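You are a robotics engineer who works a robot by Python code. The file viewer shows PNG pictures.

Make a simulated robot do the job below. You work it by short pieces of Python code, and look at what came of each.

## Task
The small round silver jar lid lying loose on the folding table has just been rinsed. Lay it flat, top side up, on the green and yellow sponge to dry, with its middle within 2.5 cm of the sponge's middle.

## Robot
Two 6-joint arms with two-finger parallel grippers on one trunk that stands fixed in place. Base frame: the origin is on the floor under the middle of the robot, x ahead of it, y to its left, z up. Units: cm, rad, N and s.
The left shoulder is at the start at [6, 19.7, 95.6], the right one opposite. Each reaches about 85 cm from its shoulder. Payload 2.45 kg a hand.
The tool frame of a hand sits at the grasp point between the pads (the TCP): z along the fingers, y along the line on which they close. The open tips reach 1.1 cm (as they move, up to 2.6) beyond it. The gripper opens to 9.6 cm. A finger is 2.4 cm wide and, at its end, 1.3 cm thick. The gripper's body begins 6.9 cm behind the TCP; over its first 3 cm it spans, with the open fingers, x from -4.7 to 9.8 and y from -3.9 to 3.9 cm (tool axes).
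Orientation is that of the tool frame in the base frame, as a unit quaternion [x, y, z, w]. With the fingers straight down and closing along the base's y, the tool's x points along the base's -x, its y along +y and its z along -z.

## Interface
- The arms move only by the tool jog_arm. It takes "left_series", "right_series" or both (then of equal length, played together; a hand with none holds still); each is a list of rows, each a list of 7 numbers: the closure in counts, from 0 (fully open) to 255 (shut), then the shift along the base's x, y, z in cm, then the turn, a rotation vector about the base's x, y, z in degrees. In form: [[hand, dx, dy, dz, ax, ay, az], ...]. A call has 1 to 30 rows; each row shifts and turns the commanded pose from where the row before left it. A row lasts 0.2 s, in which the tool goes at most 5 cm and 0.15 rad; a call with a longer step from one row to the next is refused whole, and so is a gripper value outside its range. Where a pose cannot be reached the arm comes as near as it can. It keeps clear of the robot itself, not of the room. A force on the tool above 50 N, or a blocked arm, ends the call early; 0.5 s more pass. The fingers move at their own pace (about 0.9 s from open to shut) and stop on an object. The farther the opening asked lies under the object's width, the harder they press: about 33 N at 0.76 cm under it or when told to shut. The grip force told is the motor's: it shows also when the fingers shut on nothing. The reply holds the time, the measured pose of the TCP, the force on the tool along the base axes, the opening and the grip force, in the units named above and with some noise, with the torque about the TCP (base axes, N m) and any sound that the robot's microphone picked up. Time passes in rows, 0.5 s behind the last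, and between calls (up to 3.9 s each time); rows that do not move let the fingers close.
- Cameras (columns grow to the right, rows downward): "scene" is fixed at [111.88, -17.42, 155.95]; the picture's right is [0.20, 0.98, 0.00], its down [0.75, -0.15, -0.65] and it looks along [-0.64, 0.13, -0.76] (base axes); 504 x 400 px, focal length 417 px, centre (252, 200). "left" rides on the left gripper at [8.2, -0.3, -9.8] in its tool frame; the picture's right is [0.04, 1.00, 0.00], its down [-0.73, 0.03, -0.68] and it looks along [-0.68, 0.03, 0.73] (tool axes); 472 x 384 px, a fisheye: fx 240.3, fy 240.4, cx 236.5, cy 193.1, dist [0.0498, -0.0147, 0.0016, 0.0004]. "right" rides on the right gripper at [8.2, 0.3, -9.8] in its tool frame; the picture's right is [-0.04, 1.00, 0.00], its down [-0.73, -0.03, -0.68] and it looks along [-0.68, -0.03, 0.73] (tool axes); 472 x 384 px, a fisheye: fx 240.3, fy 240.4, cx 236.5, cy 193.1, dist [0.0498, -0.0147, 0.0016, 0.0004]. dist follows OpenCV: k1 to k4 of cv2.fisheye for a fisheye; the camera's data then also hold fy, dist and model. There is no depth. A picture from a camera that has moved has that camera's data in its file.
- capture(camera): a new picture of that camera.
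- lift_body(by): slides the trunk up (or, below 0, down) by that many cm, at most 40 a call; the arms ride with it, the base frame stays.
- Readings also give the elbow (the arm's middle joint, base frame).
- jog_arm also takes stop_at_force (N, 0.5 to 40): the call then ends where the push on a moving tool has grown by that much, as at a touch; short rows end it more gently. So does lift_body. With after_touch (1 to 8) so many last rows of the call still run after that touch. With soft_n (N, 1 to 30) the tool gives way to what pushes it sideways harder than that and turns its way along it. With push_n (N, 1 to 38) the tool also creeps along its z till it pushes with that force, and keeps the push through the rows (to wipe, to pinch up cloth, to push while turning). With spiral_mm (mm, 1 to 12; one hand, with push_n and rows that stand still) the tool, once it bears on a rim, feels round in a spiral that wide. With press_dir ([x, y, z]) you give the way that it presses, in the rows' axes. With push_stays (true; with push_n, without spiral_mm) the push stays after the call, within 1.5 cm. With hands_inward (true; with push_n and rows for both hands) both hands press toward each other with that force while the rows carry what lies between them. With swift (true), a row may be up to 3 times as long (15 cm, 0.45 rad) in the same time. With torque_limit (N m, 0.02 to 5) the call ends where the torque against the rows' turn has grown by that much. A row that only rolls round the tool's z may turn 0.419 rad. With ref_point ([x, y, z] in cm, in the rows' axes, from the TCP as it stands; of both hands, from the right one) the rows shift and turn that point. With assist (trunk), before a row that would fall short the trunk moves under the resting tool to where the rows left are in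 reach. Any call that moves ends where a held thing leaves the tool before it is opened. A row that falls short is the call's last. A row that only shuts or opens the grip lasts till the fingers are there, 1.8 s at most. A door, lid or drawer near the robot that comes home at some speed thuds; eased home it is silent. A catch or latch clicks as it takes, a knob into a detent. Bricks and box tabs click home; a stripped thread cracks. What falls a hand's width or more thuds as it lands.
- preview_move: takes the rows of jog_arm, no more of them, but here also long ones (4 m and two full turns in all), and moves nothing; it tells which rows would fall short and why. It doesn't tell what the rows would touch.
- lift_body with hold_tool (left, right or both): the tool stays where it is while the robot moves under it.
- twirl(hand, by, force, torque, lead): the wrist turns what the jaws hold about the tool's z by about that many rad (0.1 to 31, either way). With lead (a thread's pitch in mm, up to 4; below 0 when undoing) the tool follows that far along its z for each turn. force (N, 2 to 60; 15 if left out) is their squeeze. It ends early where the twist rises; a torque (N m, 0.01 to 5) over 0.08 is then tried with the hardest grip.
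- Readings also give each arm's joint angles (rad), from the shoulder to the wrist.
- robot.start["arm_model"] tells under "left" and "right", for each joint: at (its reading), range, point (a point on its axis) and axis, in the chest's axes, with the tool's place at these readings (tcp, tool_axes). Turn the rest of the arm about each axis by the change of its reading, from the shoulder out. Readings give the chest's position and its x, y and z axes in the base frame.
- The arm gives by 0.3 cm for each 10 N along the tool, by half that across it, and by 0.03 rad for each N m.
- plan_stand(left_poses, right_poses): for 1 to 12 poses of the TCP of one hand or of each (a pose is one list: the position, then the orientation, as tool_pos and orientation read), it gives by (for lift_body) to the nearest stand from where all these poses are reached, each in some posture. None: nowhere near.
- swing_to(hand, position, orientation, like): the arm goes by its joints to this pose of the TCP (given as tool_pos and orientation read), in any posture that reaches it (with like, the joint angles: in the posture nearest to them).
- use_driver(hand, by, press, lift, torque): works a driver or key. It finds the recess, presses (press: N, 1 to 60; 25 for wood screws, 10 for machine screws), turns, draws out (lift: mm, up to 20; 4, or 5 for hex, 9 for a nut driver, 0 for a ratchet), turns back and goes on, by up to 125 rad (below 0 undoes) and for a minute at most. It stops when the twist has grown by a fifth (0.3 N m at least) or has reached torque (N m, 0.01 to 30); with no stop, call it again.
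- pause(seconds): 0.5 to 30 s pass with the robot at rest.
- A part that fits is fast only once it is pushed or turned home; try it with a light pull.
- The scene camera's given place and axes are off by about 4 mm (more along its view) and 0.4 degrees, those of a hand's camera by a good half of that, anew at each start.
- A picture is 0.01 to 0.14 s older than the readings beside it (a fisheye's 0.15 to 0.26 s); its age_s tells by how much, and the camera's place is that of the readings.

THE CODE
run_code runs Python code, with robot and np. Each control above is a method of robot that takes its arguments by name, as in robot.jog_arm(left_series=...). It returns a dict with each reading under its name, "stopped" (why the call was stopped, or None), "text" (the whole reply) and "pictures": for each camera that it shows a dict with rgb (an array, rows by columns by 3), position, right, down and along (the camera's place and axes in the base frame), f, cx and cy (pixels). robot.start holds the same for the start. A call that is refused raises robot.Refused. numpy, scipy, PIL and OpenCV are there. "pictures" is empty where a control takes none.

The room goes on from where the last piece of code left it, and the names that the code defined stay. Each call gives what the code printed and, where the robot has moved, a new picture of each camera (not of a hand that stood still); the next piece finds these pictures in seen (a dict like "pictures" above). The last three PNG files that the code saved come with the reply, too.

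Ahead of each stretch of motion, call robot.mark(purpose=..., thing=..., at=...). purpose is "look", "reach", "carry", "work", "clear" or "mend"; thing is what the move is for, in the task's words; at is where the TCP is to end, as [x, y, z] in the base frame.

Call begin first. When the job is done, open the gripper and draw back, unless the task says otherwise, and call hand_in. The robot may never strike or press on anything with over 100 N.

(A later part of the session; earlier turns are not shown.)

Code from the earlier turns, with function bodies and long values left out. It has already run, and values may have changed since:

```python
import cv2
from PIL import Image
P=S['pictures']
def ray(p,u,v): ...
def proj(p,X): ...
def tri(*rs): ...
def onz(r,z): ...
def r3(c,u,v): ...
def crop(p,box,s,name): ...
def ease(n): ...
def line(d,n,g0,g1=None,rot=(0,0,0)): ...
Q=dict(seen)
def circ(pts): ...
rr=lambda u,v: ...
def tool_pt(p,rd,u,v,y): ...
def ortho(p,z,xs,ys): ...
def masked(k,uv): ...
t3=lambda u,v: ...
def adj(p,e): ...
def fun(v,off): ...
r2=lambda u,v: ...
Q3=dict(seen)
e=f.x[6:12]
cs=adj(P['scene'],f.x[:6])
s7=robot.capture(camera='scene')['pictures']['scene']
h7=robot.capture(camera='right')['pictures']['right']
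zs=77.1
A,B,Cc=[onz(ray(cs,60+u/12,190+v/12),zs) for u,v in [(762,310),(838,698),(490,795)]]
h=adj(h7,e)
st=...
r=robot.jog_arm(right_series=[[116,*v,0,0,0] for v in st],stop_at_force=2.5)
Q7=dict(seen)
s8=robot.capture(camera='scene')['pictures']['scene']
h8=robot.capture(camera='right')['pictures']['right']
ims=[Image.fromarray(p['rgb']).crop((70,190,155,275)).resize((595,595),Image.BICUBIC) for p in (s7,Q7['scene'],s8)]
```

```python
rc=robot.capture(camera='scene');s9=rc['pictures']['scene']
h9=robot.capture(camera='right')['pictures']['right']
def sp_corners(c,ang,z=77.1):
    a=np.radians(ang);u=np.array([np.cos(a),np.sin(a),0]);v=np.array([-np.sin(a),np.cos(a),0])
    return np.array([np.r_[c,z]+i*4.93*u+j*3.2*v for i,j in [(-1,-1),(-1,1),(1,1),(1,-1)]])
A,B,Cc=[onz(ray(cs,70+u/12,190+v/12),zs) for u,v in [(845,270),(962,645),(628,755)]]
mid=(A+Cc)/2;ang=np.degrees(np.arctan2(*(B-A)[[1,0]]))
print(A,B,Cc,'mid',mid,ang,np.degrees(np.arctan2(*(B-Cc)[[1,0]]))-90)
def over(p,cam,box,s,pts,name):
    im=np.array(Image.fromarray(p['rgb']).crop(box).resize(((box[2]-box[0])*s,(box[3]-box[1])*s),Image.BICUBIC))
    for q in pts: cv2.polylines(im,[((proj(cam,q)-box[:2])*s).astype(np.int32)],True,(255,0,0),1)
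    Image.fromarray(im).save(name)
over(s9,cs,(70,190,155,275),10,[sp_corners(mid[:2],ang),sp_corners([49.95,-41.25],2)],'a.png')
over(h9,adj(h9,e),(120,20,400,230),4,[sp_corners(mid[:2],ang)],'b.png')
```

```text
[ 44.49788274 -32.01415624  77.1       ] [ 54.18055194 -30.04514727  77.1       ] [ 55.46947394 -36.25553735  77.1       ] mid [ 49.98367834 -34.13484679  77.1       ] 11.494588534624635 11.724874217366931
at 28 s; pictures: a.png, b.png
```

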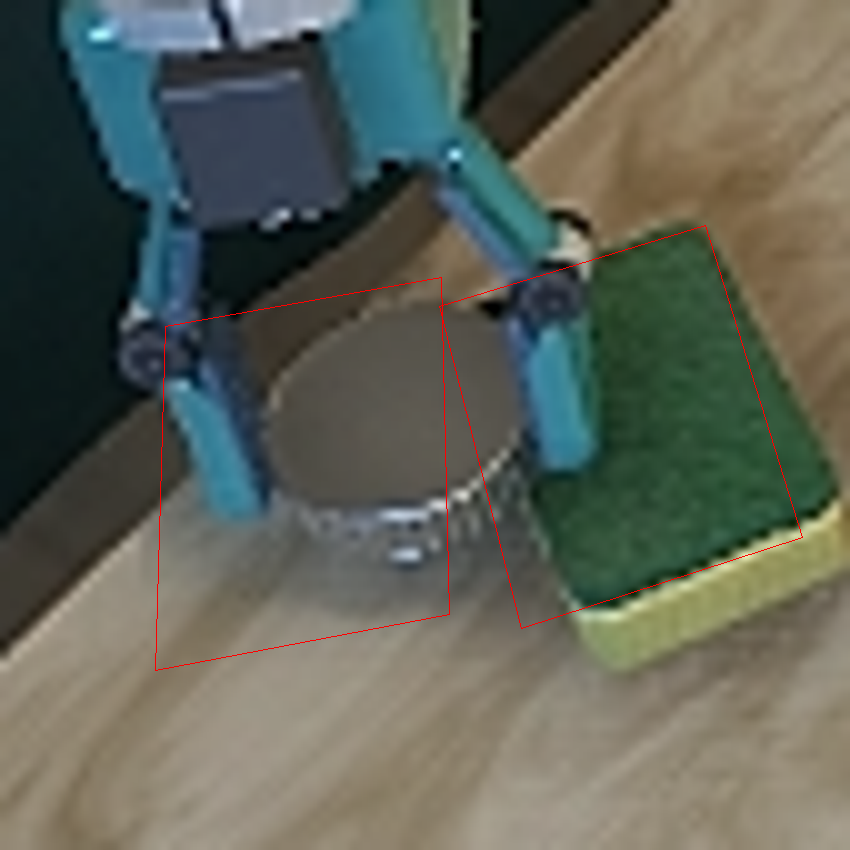

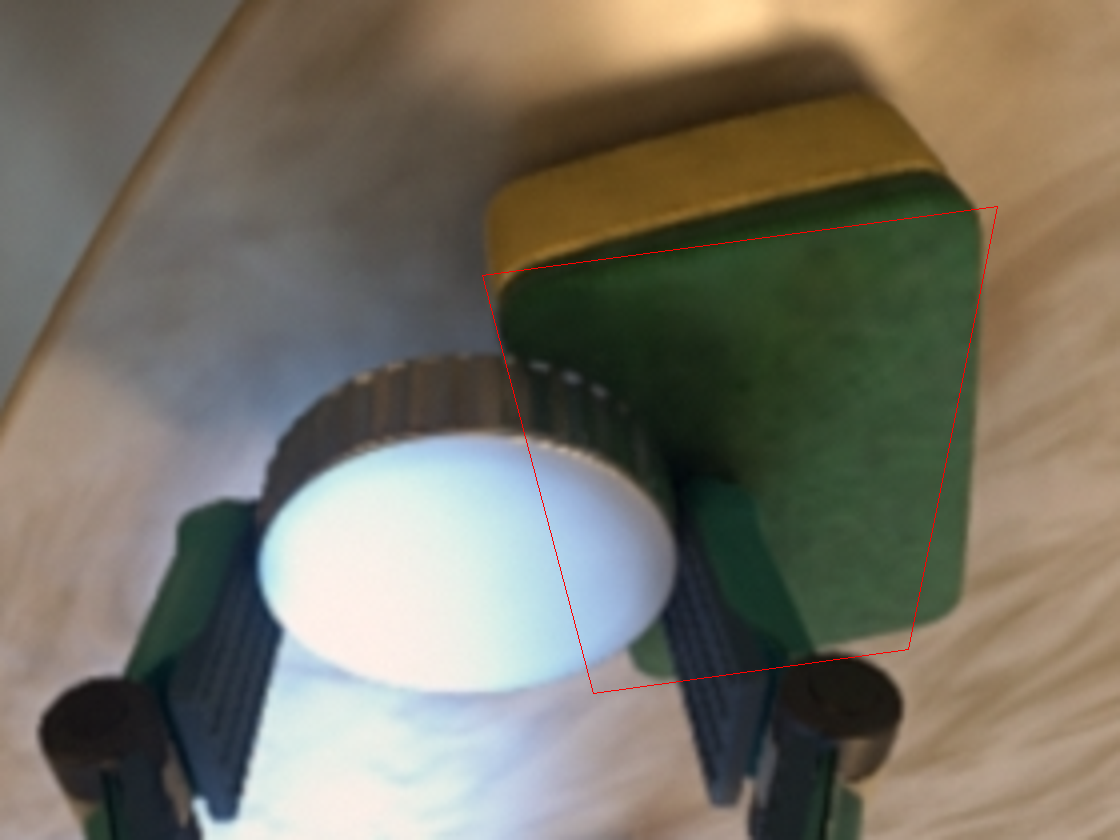

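```python
def bez(cp,n,g,rot=(0,0,0)):
    cp=np.array(cp,float);s=ease(n)[:,None]
    pts=(1-s)**3*cp[0]+3*(1-s)**2*s*cp[1]+3*(1-s)*s**2*cp[2]+s**3*cp[3]
    return [[g]+[float(x) for x in v]+[float(x*k) for x in rot] for v,k in zip(np.diff(pts,axis=0),np.diff(s[:,0]))]
robot.mark(purpose='mend',thing='green and yellow sponge',at=[49.9,-23.7,81.6])
r=robot.jog_arm(right_series=bez([[0,0,0],[0,0,4],[0,10,3.5],[0,15,2]],9,116));R8=r
print(r['text'])
s10=robot.capture(camera='scene')['pictures']['scene']
h10=robot.capture(camera='right')['pictures']['right']
crop(s10,(90,180,210,280),9,'a.png')
crop(h10,(20,20,360,240),4,'b.png')
```

```text
t: 30.4
left_tool_pos: [52.6, 35.09, 105.07]
left_orientation: [0.0, 1.0, 0.001, 0.0]
left_contact_force: [0.9, 0.2, 0.4]
left_ft_torque: [0.01, -0.03, -0.02]
left_width: 9.62
left_grasp_force: 0.0
left_joint angles: [0.075, 0.487, 0.0, 0.955, -0.351, 1.669, -0.115]
left_elbow: [24.34, 30.62, 121.29]
right_tool_pos: [50.01, -23.65, 81.58]
right_orientation: [0.0, 0.991, 0.001, 0.131]
right_contact_force: [0.6, -0.5, 0.3]
right_ft_torque: [0.02, 0.01, -0.02]
right_width: 6.08
right_grasp_force: 31.9
right_joint angles: [0.028, 0.449, 0.0, 2.023, -0.745, 0.499, 0.559]
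right_elbow: [23.61, -29.97, 122.17]
right joints allow a turn about the tool's z of: [2.443, -3.491]
trunk travel left (down, up): [-43.1, 15.9]
chest position: [0.08, 0.04, 95.38]
chest axes: [[1.0, 0.0, -0.0006], [0.0, 1.0, -0.0001], [0.0006, 0.0001, 1.0]]
at 30 s; pictures: scene, right, a.png, b.png
```

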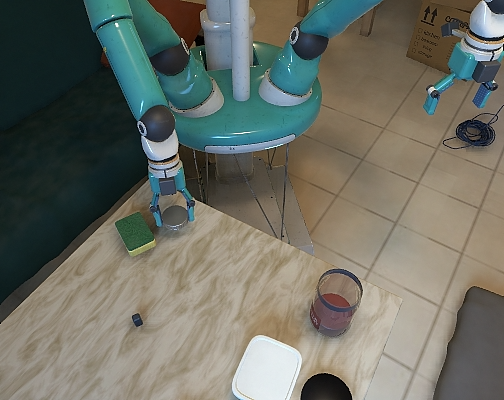

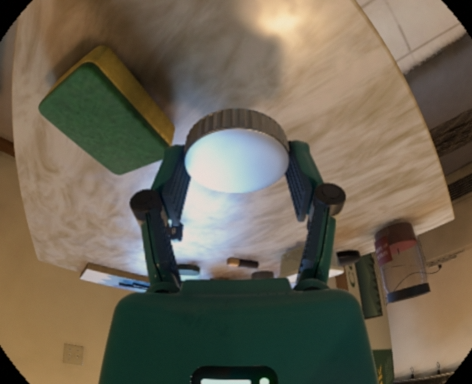

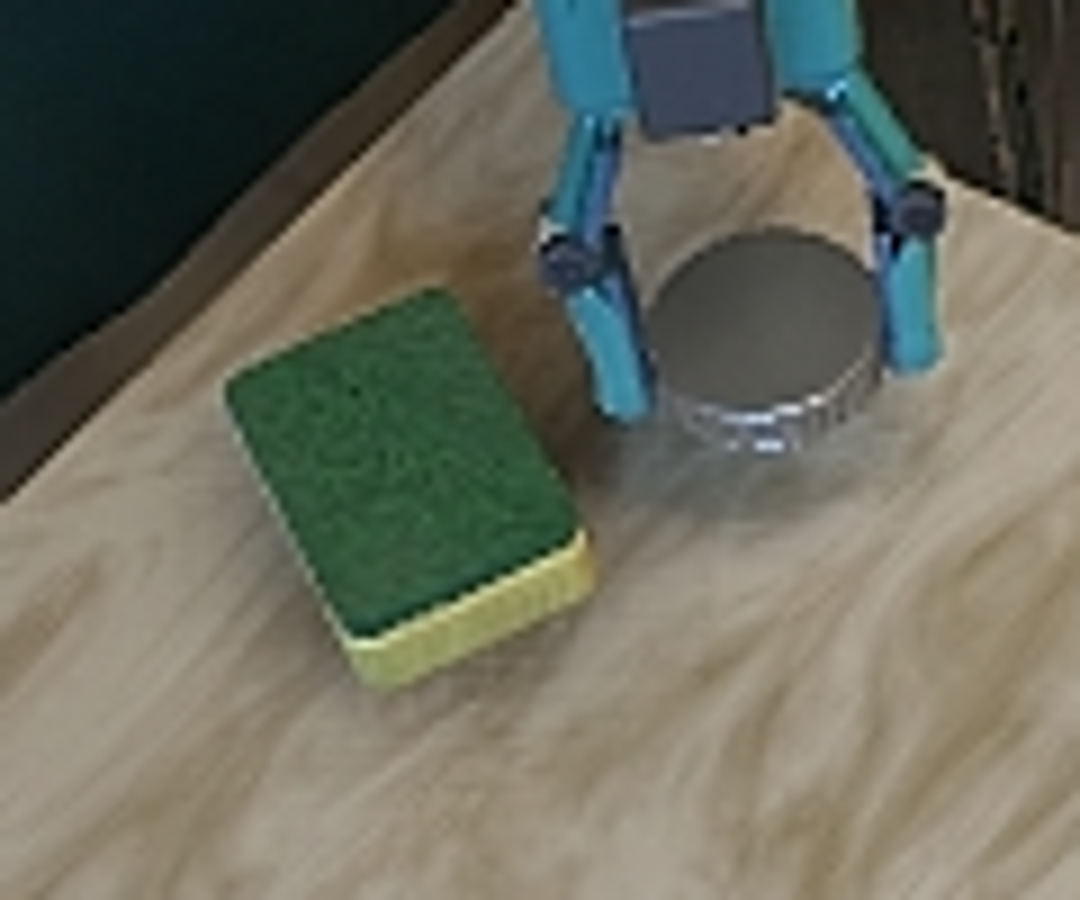

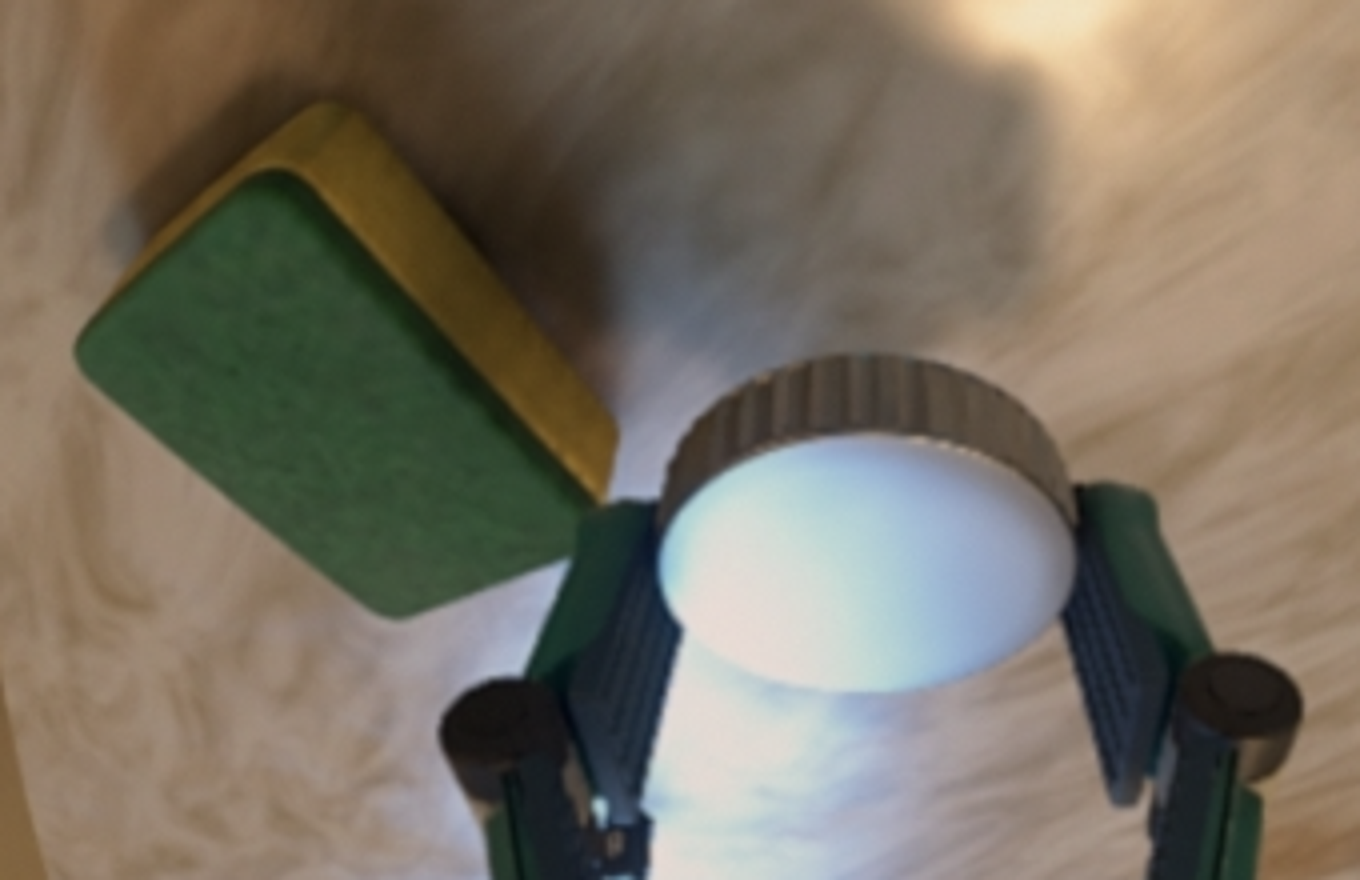

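```python
def sponge_pose(p,z=77.1):
    xs=np.arange(38,62,.05);ys=np.arange(-50,-25,.05)
    X,Y=np.meshgrid(xs,ys,indexing='ij');uv=(proj(cs,np.c_[X.ravel(),Y.ravel(),np.full(X.size,z)])-.5).astype(np.float32)
    o=cv2.remap(p['rgb'],uv[:,0].reshape(X.shape),uv[:,1].reshape(X.shape),cv2.INTER_LINEAR).astype(int)
    m=((o[...,1]>o[...,0]+10)&(o[...,1]>o[...,2]+12)&(o[...,1]>50)&(o[...,1]<125)).astype(np.uint8)
    m=cv2.morphologyEx(m,cv2.MORPH_OPEN,np.ones((7,7),np.uint8))
    c=max(cv2.findContours(m,cv2.RETR_EXTERNAL,cv2.CHAIN_APPROX_NONE)[0],key=cv2.contourArea)
    b=cv2.boxPoints(cv2.minAreaRect(c))[:,::-1]*.05+[38,-50]
    e1,e2=b[1]-b[0],b[2]-b[1]
    if np.linalg.norm(e1)<np.linalg.norm(e2): e1,e2=e2,e1
    return b.mean(0).round(2),round(np.degrees(np.arctan(e1[1]/e1[0])),1),np.linalg.norm(e1).round(2),np.linalg.norm(e2).round(2)
s11=robot.capture(camera='scene')['pictures']['scene']
for p in (P['scene'],Q['scene'],Q3['scene'],s10,seen['scene'],s11): print(sponge_pose(p))
print('table edge',[onz(ray(cs,u/3,v/3),74.1).round(1) for u,v in [(451,535),(0,970)]])
```

```text
(array([ 49.97, -41.35]), np.float64(2.8), np.float64(9.97), np.float64(6.52))
(array([ 49.97, -41.34]), np.float64(2.9), np.float64(9.97), np.float64(6.5))
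(array([ 49.97, -41.35]), np.float64(3.1), np.float64(9.98), np.float64(6.53))
(array([ 49.82, -33.53]), np.float64(20.6), np.float64(9.93), np.float64(6.66))
(array([ 49.81, -33.57]), np.float64(21.7), np.float64(9.97), np.float64(6.63))
(array([ 49.82, -33.55]), np.float64(21.0), np.float64(9.94), np.float64(6.66))
table edge [array([ 30.5, -29.7,  74.1]), array([ 66. , -61.6,  74.1])]
at 30 s; pictures: none, as the robot has not moved
```

```python
rows=bez([[50.0,-23.65,81.58],[48.5,-23.5,79.5],[47.9,-23.5,77.5],[48.25,-25.3,77.5]],7,116)
rows+=line([1.4,-7.1,0],10,116)
print(robot.preview_move(right_series=rows)['text'])
robot.mark(purpose='mend',thing='green and yellow sponge',at=[49.65,-32.4,77.5])
r=robot.jog_arm(right_series=rows,stop_at_force=6);R9=r
print(r['text'])
s12=robot.capture(camera='scene')['pictures']['scene'];print(sponge_pose(s12))
over(s12,cs,(70,180,190,280),9,[sp_corners([49.97,-41.35],3)],'a.png')
```

```text
every row is in reach
t: 36.2
left_tool_pos: [52.6, 35.09, 105.06]
left_orientation: [0.0, 1.0, 0.001, -0.001]
left_contact_force: [0.6, -0.9, 0.0]
left_ft_torque: [-0.04, -0.02, 0.02]
left_width: 9.62
left_grasp_force: 0.0
left_joint angles: [0.075, 0.487, 0.0, 0.955, -0.351, 1.669, -0.115]
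left_elbow: [24.34, 30.62, 121.29]
right_tool_pos: [49.62, -32.26, 77.54]
right_orientation: [0.0, 0.991, 0.001, 0.131]
right_contact_force: [0.4, -0.5, 0.9]
right_ft_torque: [-0.01, -0.01, -0.01]
right_width: 6.08
right_grasp_force: 32.3
right_joint angles: [0.274, 0.49, 0.0, 1.986, -0.703, 0.394, 0.298]
right_elbow: [24.19, -34.04, 119.75]
right joints allow a turn about the tool's z of: [2.618, -3.316]
trunk travel left (down, up): [-43.1, 15.9]
chest position: [0.08, 0.04, 95.38]
chest axes: [[1.0, 0.0, -0.0007], [0.0, 1.0, -0.0001], [0.0007, 0.0001, 1.0]]
(array([ 50.  , -39.85]), np.float64(2.9), np.float64(10.02), np.float64(6.58))
at 36 s; pictures: scene, right, a.png
```

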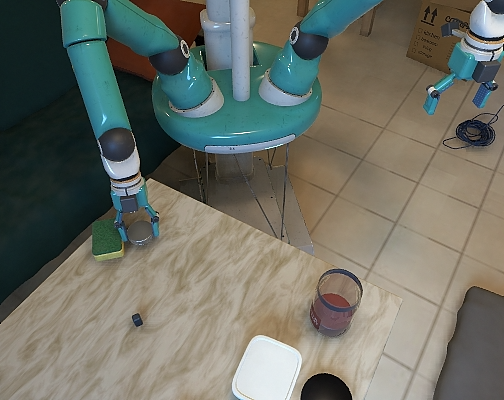

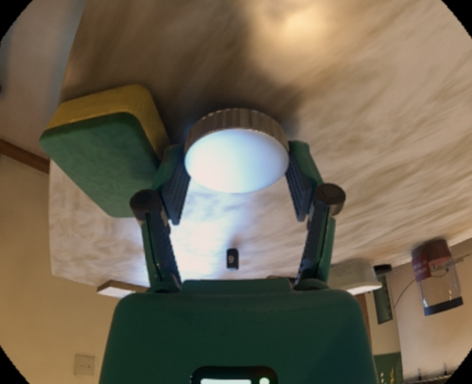

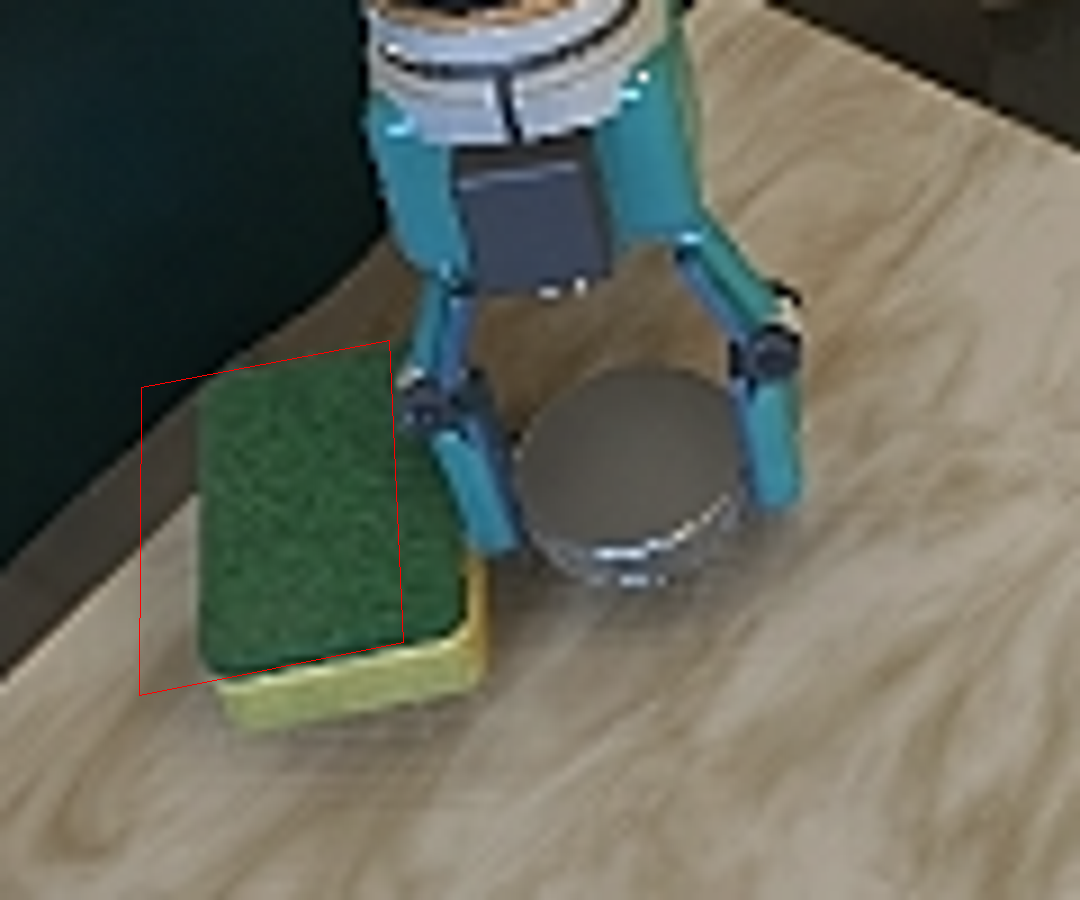

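```python
W=np.array([[0,0,0],[0,.35,.1],[0,.7,.8],[0,.75,2.0],[.02,.3,3.2],[.06,-1.0,3.9],[.12,-2.9,4.15],[.18,-4.8,4.1],[.23,-6.3,3.8],[.26,-7.15,3.4],[.27,-7.5,3.0],[.27,-7.55,2.7],[.27,-7.55,2.48],[.27,-7.55,2.36]])
robot.mark(purpose='carry',thing='silver jar lid',at=[49.9,-39.85,79.9])
r=robot.jog_arm(right_series=[[116,*map(float,v),0,0,0] for v in np.diff(W,axis=0)]);R10=r
print(r['text'])
s13=robot.capture(camera='scene')['pictures']['scene']
over(s13,cs,(60,185,150,275),10,[sp_corners([50,-39.85],3)],'a.png')
```

```text
t: 39.0
left_tool_pos: [52.6, 35.08, 105.06]
left_orientation: [0.0, 1.0, 0.001, -0.001]
left_contact_force: [0.0, -0.2, -0.8]
left_ft_torque: [0.01, 0.02, -0.01]
left_width: 9.62
left_grasp_force: 0.1
left_joint angles: [0.075, 0.487, 0.0, 0.955, -0.351, 1.669, -0.115]
left_elbow: [24.34, 30.62, 121.29]
right_tool_pos: [49.97, -39.98, 79.97]
right_orientation: [0.0, 0.991, 0.001, 0.131]
right_contact_force: [-0.3, 0.3, 0.5]
right_ft_torque: [0.03, -0.03, 0.01]
right_width: 6.08
right_grasp_force: 32.1
right_joint angles: [0.419, 0.452, 0.0, 1.834, -0.421, 0.503, -0.131]
right_elbow: [22.44, -36.4, 119.95]
right joints allow a turn about the tool's z of: [3.142, -2.793]
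trunk travel left (down, up): [-43.1, 15.9]
chest position: [0.09, 0.03, 95.38]
chest axes: [[1.0, 0.0, -0.0007], [0.0, 1.0, 0.0], [0.0007, 0.0, 1.0]]
at 39 s; pictures: scene, right, a.png
```

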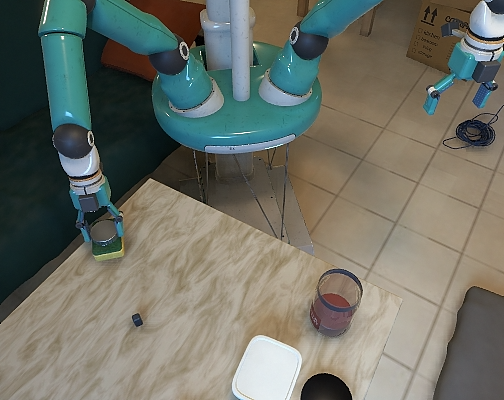

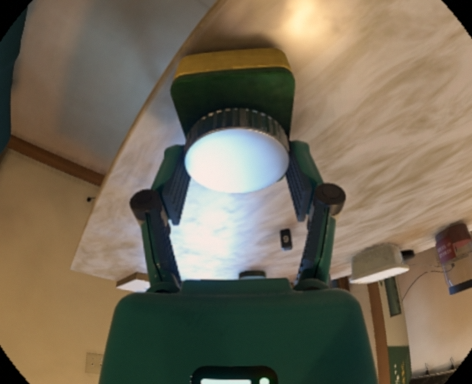

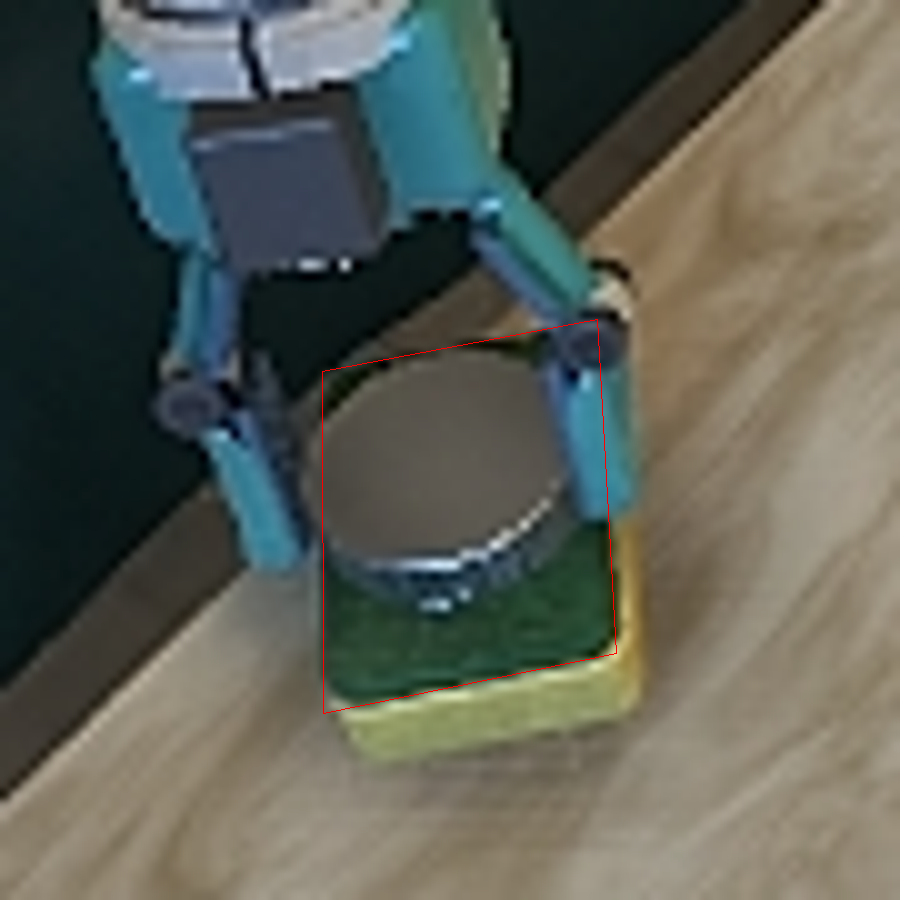

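```python
robot.mark(purpose='clear',thing='silver jar lid',at=[46,-39.9,92])
rows=[[116,0,.05,-.15,0,0,0],[116,0,0,0,0,0,0],[80,0,0,0,0,0,0],[50,0,0,0,0,0,0]]+line([-3.8,0,12],8,40,0)
r=robot.jog_arm(right_series=rows);R11=r
print(r['text'])
s14=robot.capture(camera='scene')['pictures']['scene']
over(s14,cs,(60,185,150,275),10,[sp_corners([50,-39.85],3)],'a.png')
```

```text
t: 42.6
left_tool_pos: [52.59, 35.09, 105.06]
left_orientation: [0.0, 1.0, 0.001, -0.001]
left_contact_force: [-0.7, 0.0, -0.6]
left_ft_torque: [-0.04, -0.02, -0.01]
left_width: 9.62
left_grasp_force: 0.1
left_joint angles: [0.075, 0.487, 0.0, 0.955, -0.351, 1.669, -0.115]
left_elbow: [24.34, 30.62, 121.29]
right_tool_pos: [46.18, -39.81, 91.74]
right_orientation: [0.001, 0.991, -0.002, 0.133]
right_contact_force: [1.0, -1.3, 0.1]
right_ft_torque: [-0.02, 0.03, 0.03]
right_width: 9.49
right_grasp_force: 0.1
right_joint angles: [0.354, 0.173, 0.0, 1.836, -0.321, 0.78, -0.211]
right_elbow: [14.64, -33.76, 125.13]
right joints allow a turn about the tool's z of: [3.142, -2.793]
trunk travel left (down, up): [-43.1, 15.9]
chest position: [0.08, 0.03, 95.38]
chest axes: [[1.0, 0.0, -0.0006], [0.0, 1.0, 0.0], [0.0006, 0.0, 1.0]]
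at 43 s; pictures: scene, right, a.png
```

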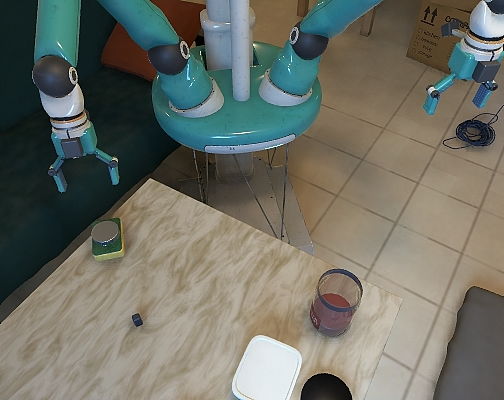

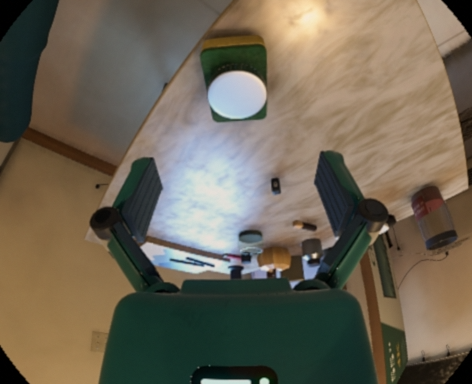

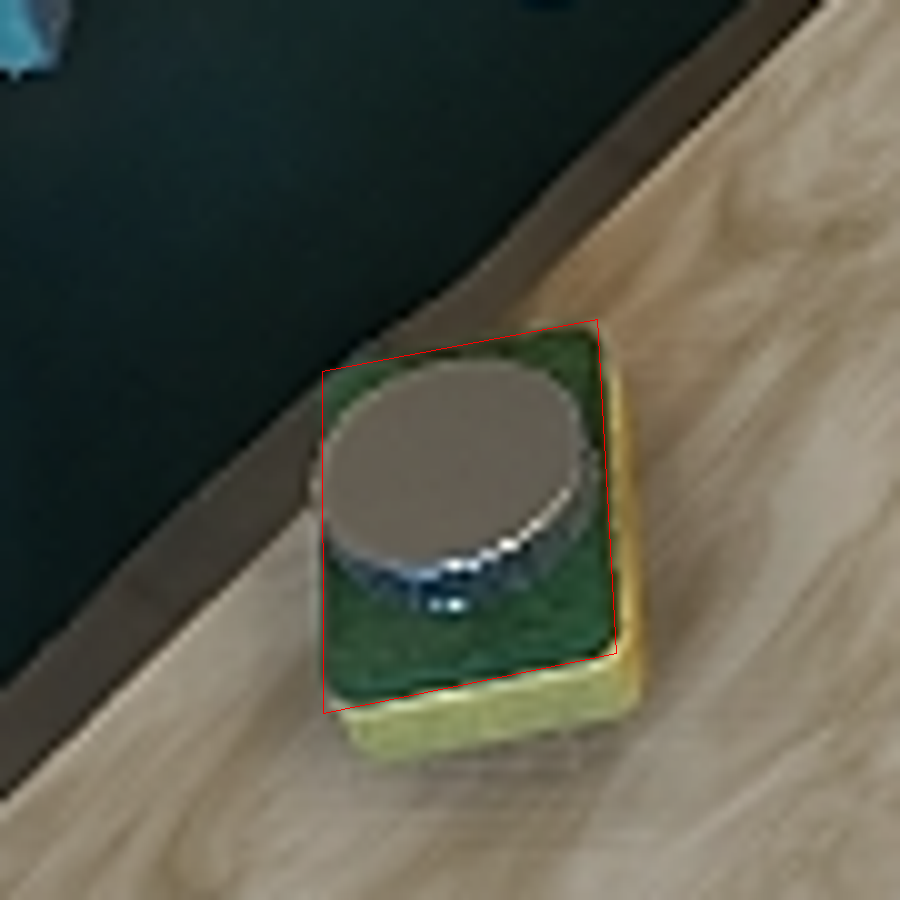

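```python
robot.pause(seconds=2)
s15=robot.capture(camera='scene')['pictures']['scene']
over(s15,cs,(60,185,150,275),10,[sp_corners([50,-39.85],3)],'a.png')
Lc=onz(ray(cs,60+45.0,185+46.7),78.55);print(Lc,np.linalg.norm(Lc[:2]-[50,-39.85]))
g=lambda p:cv2.cvtColor(p['rgb'],cv2.COLOR_RGB2GRAY).astype(np.float32)[215:263,86:130]
print(cv2.phaseCorrelate(g(s14),g(s15)))
```

```text
[ 49.86156363 -39.82935219  78.55      ] 0.1399677095890774
((0.5360663483731081, -0.026045830362850353), 0.9980992958225586)
at 45 s; pictures: scene, a.png
```

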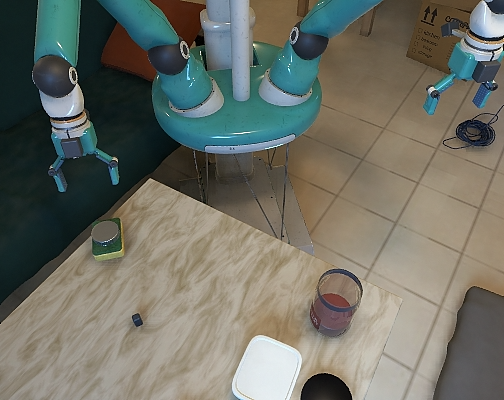

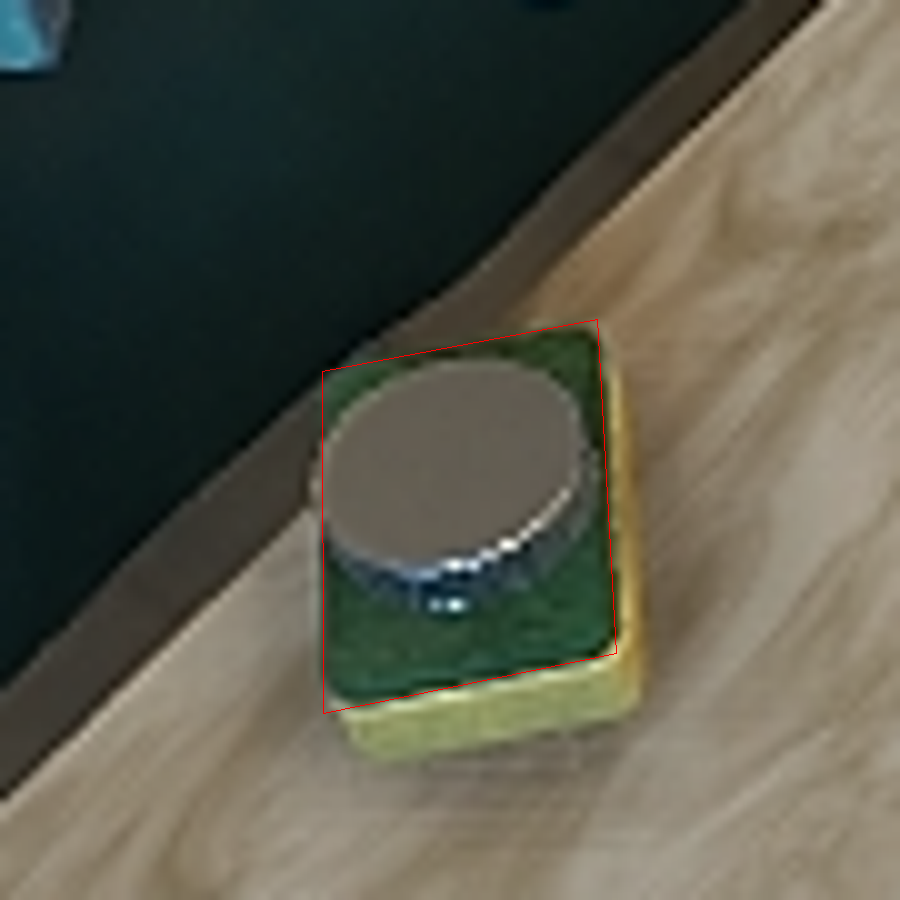

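Request:
hand_in()

```text
Handed in.
```

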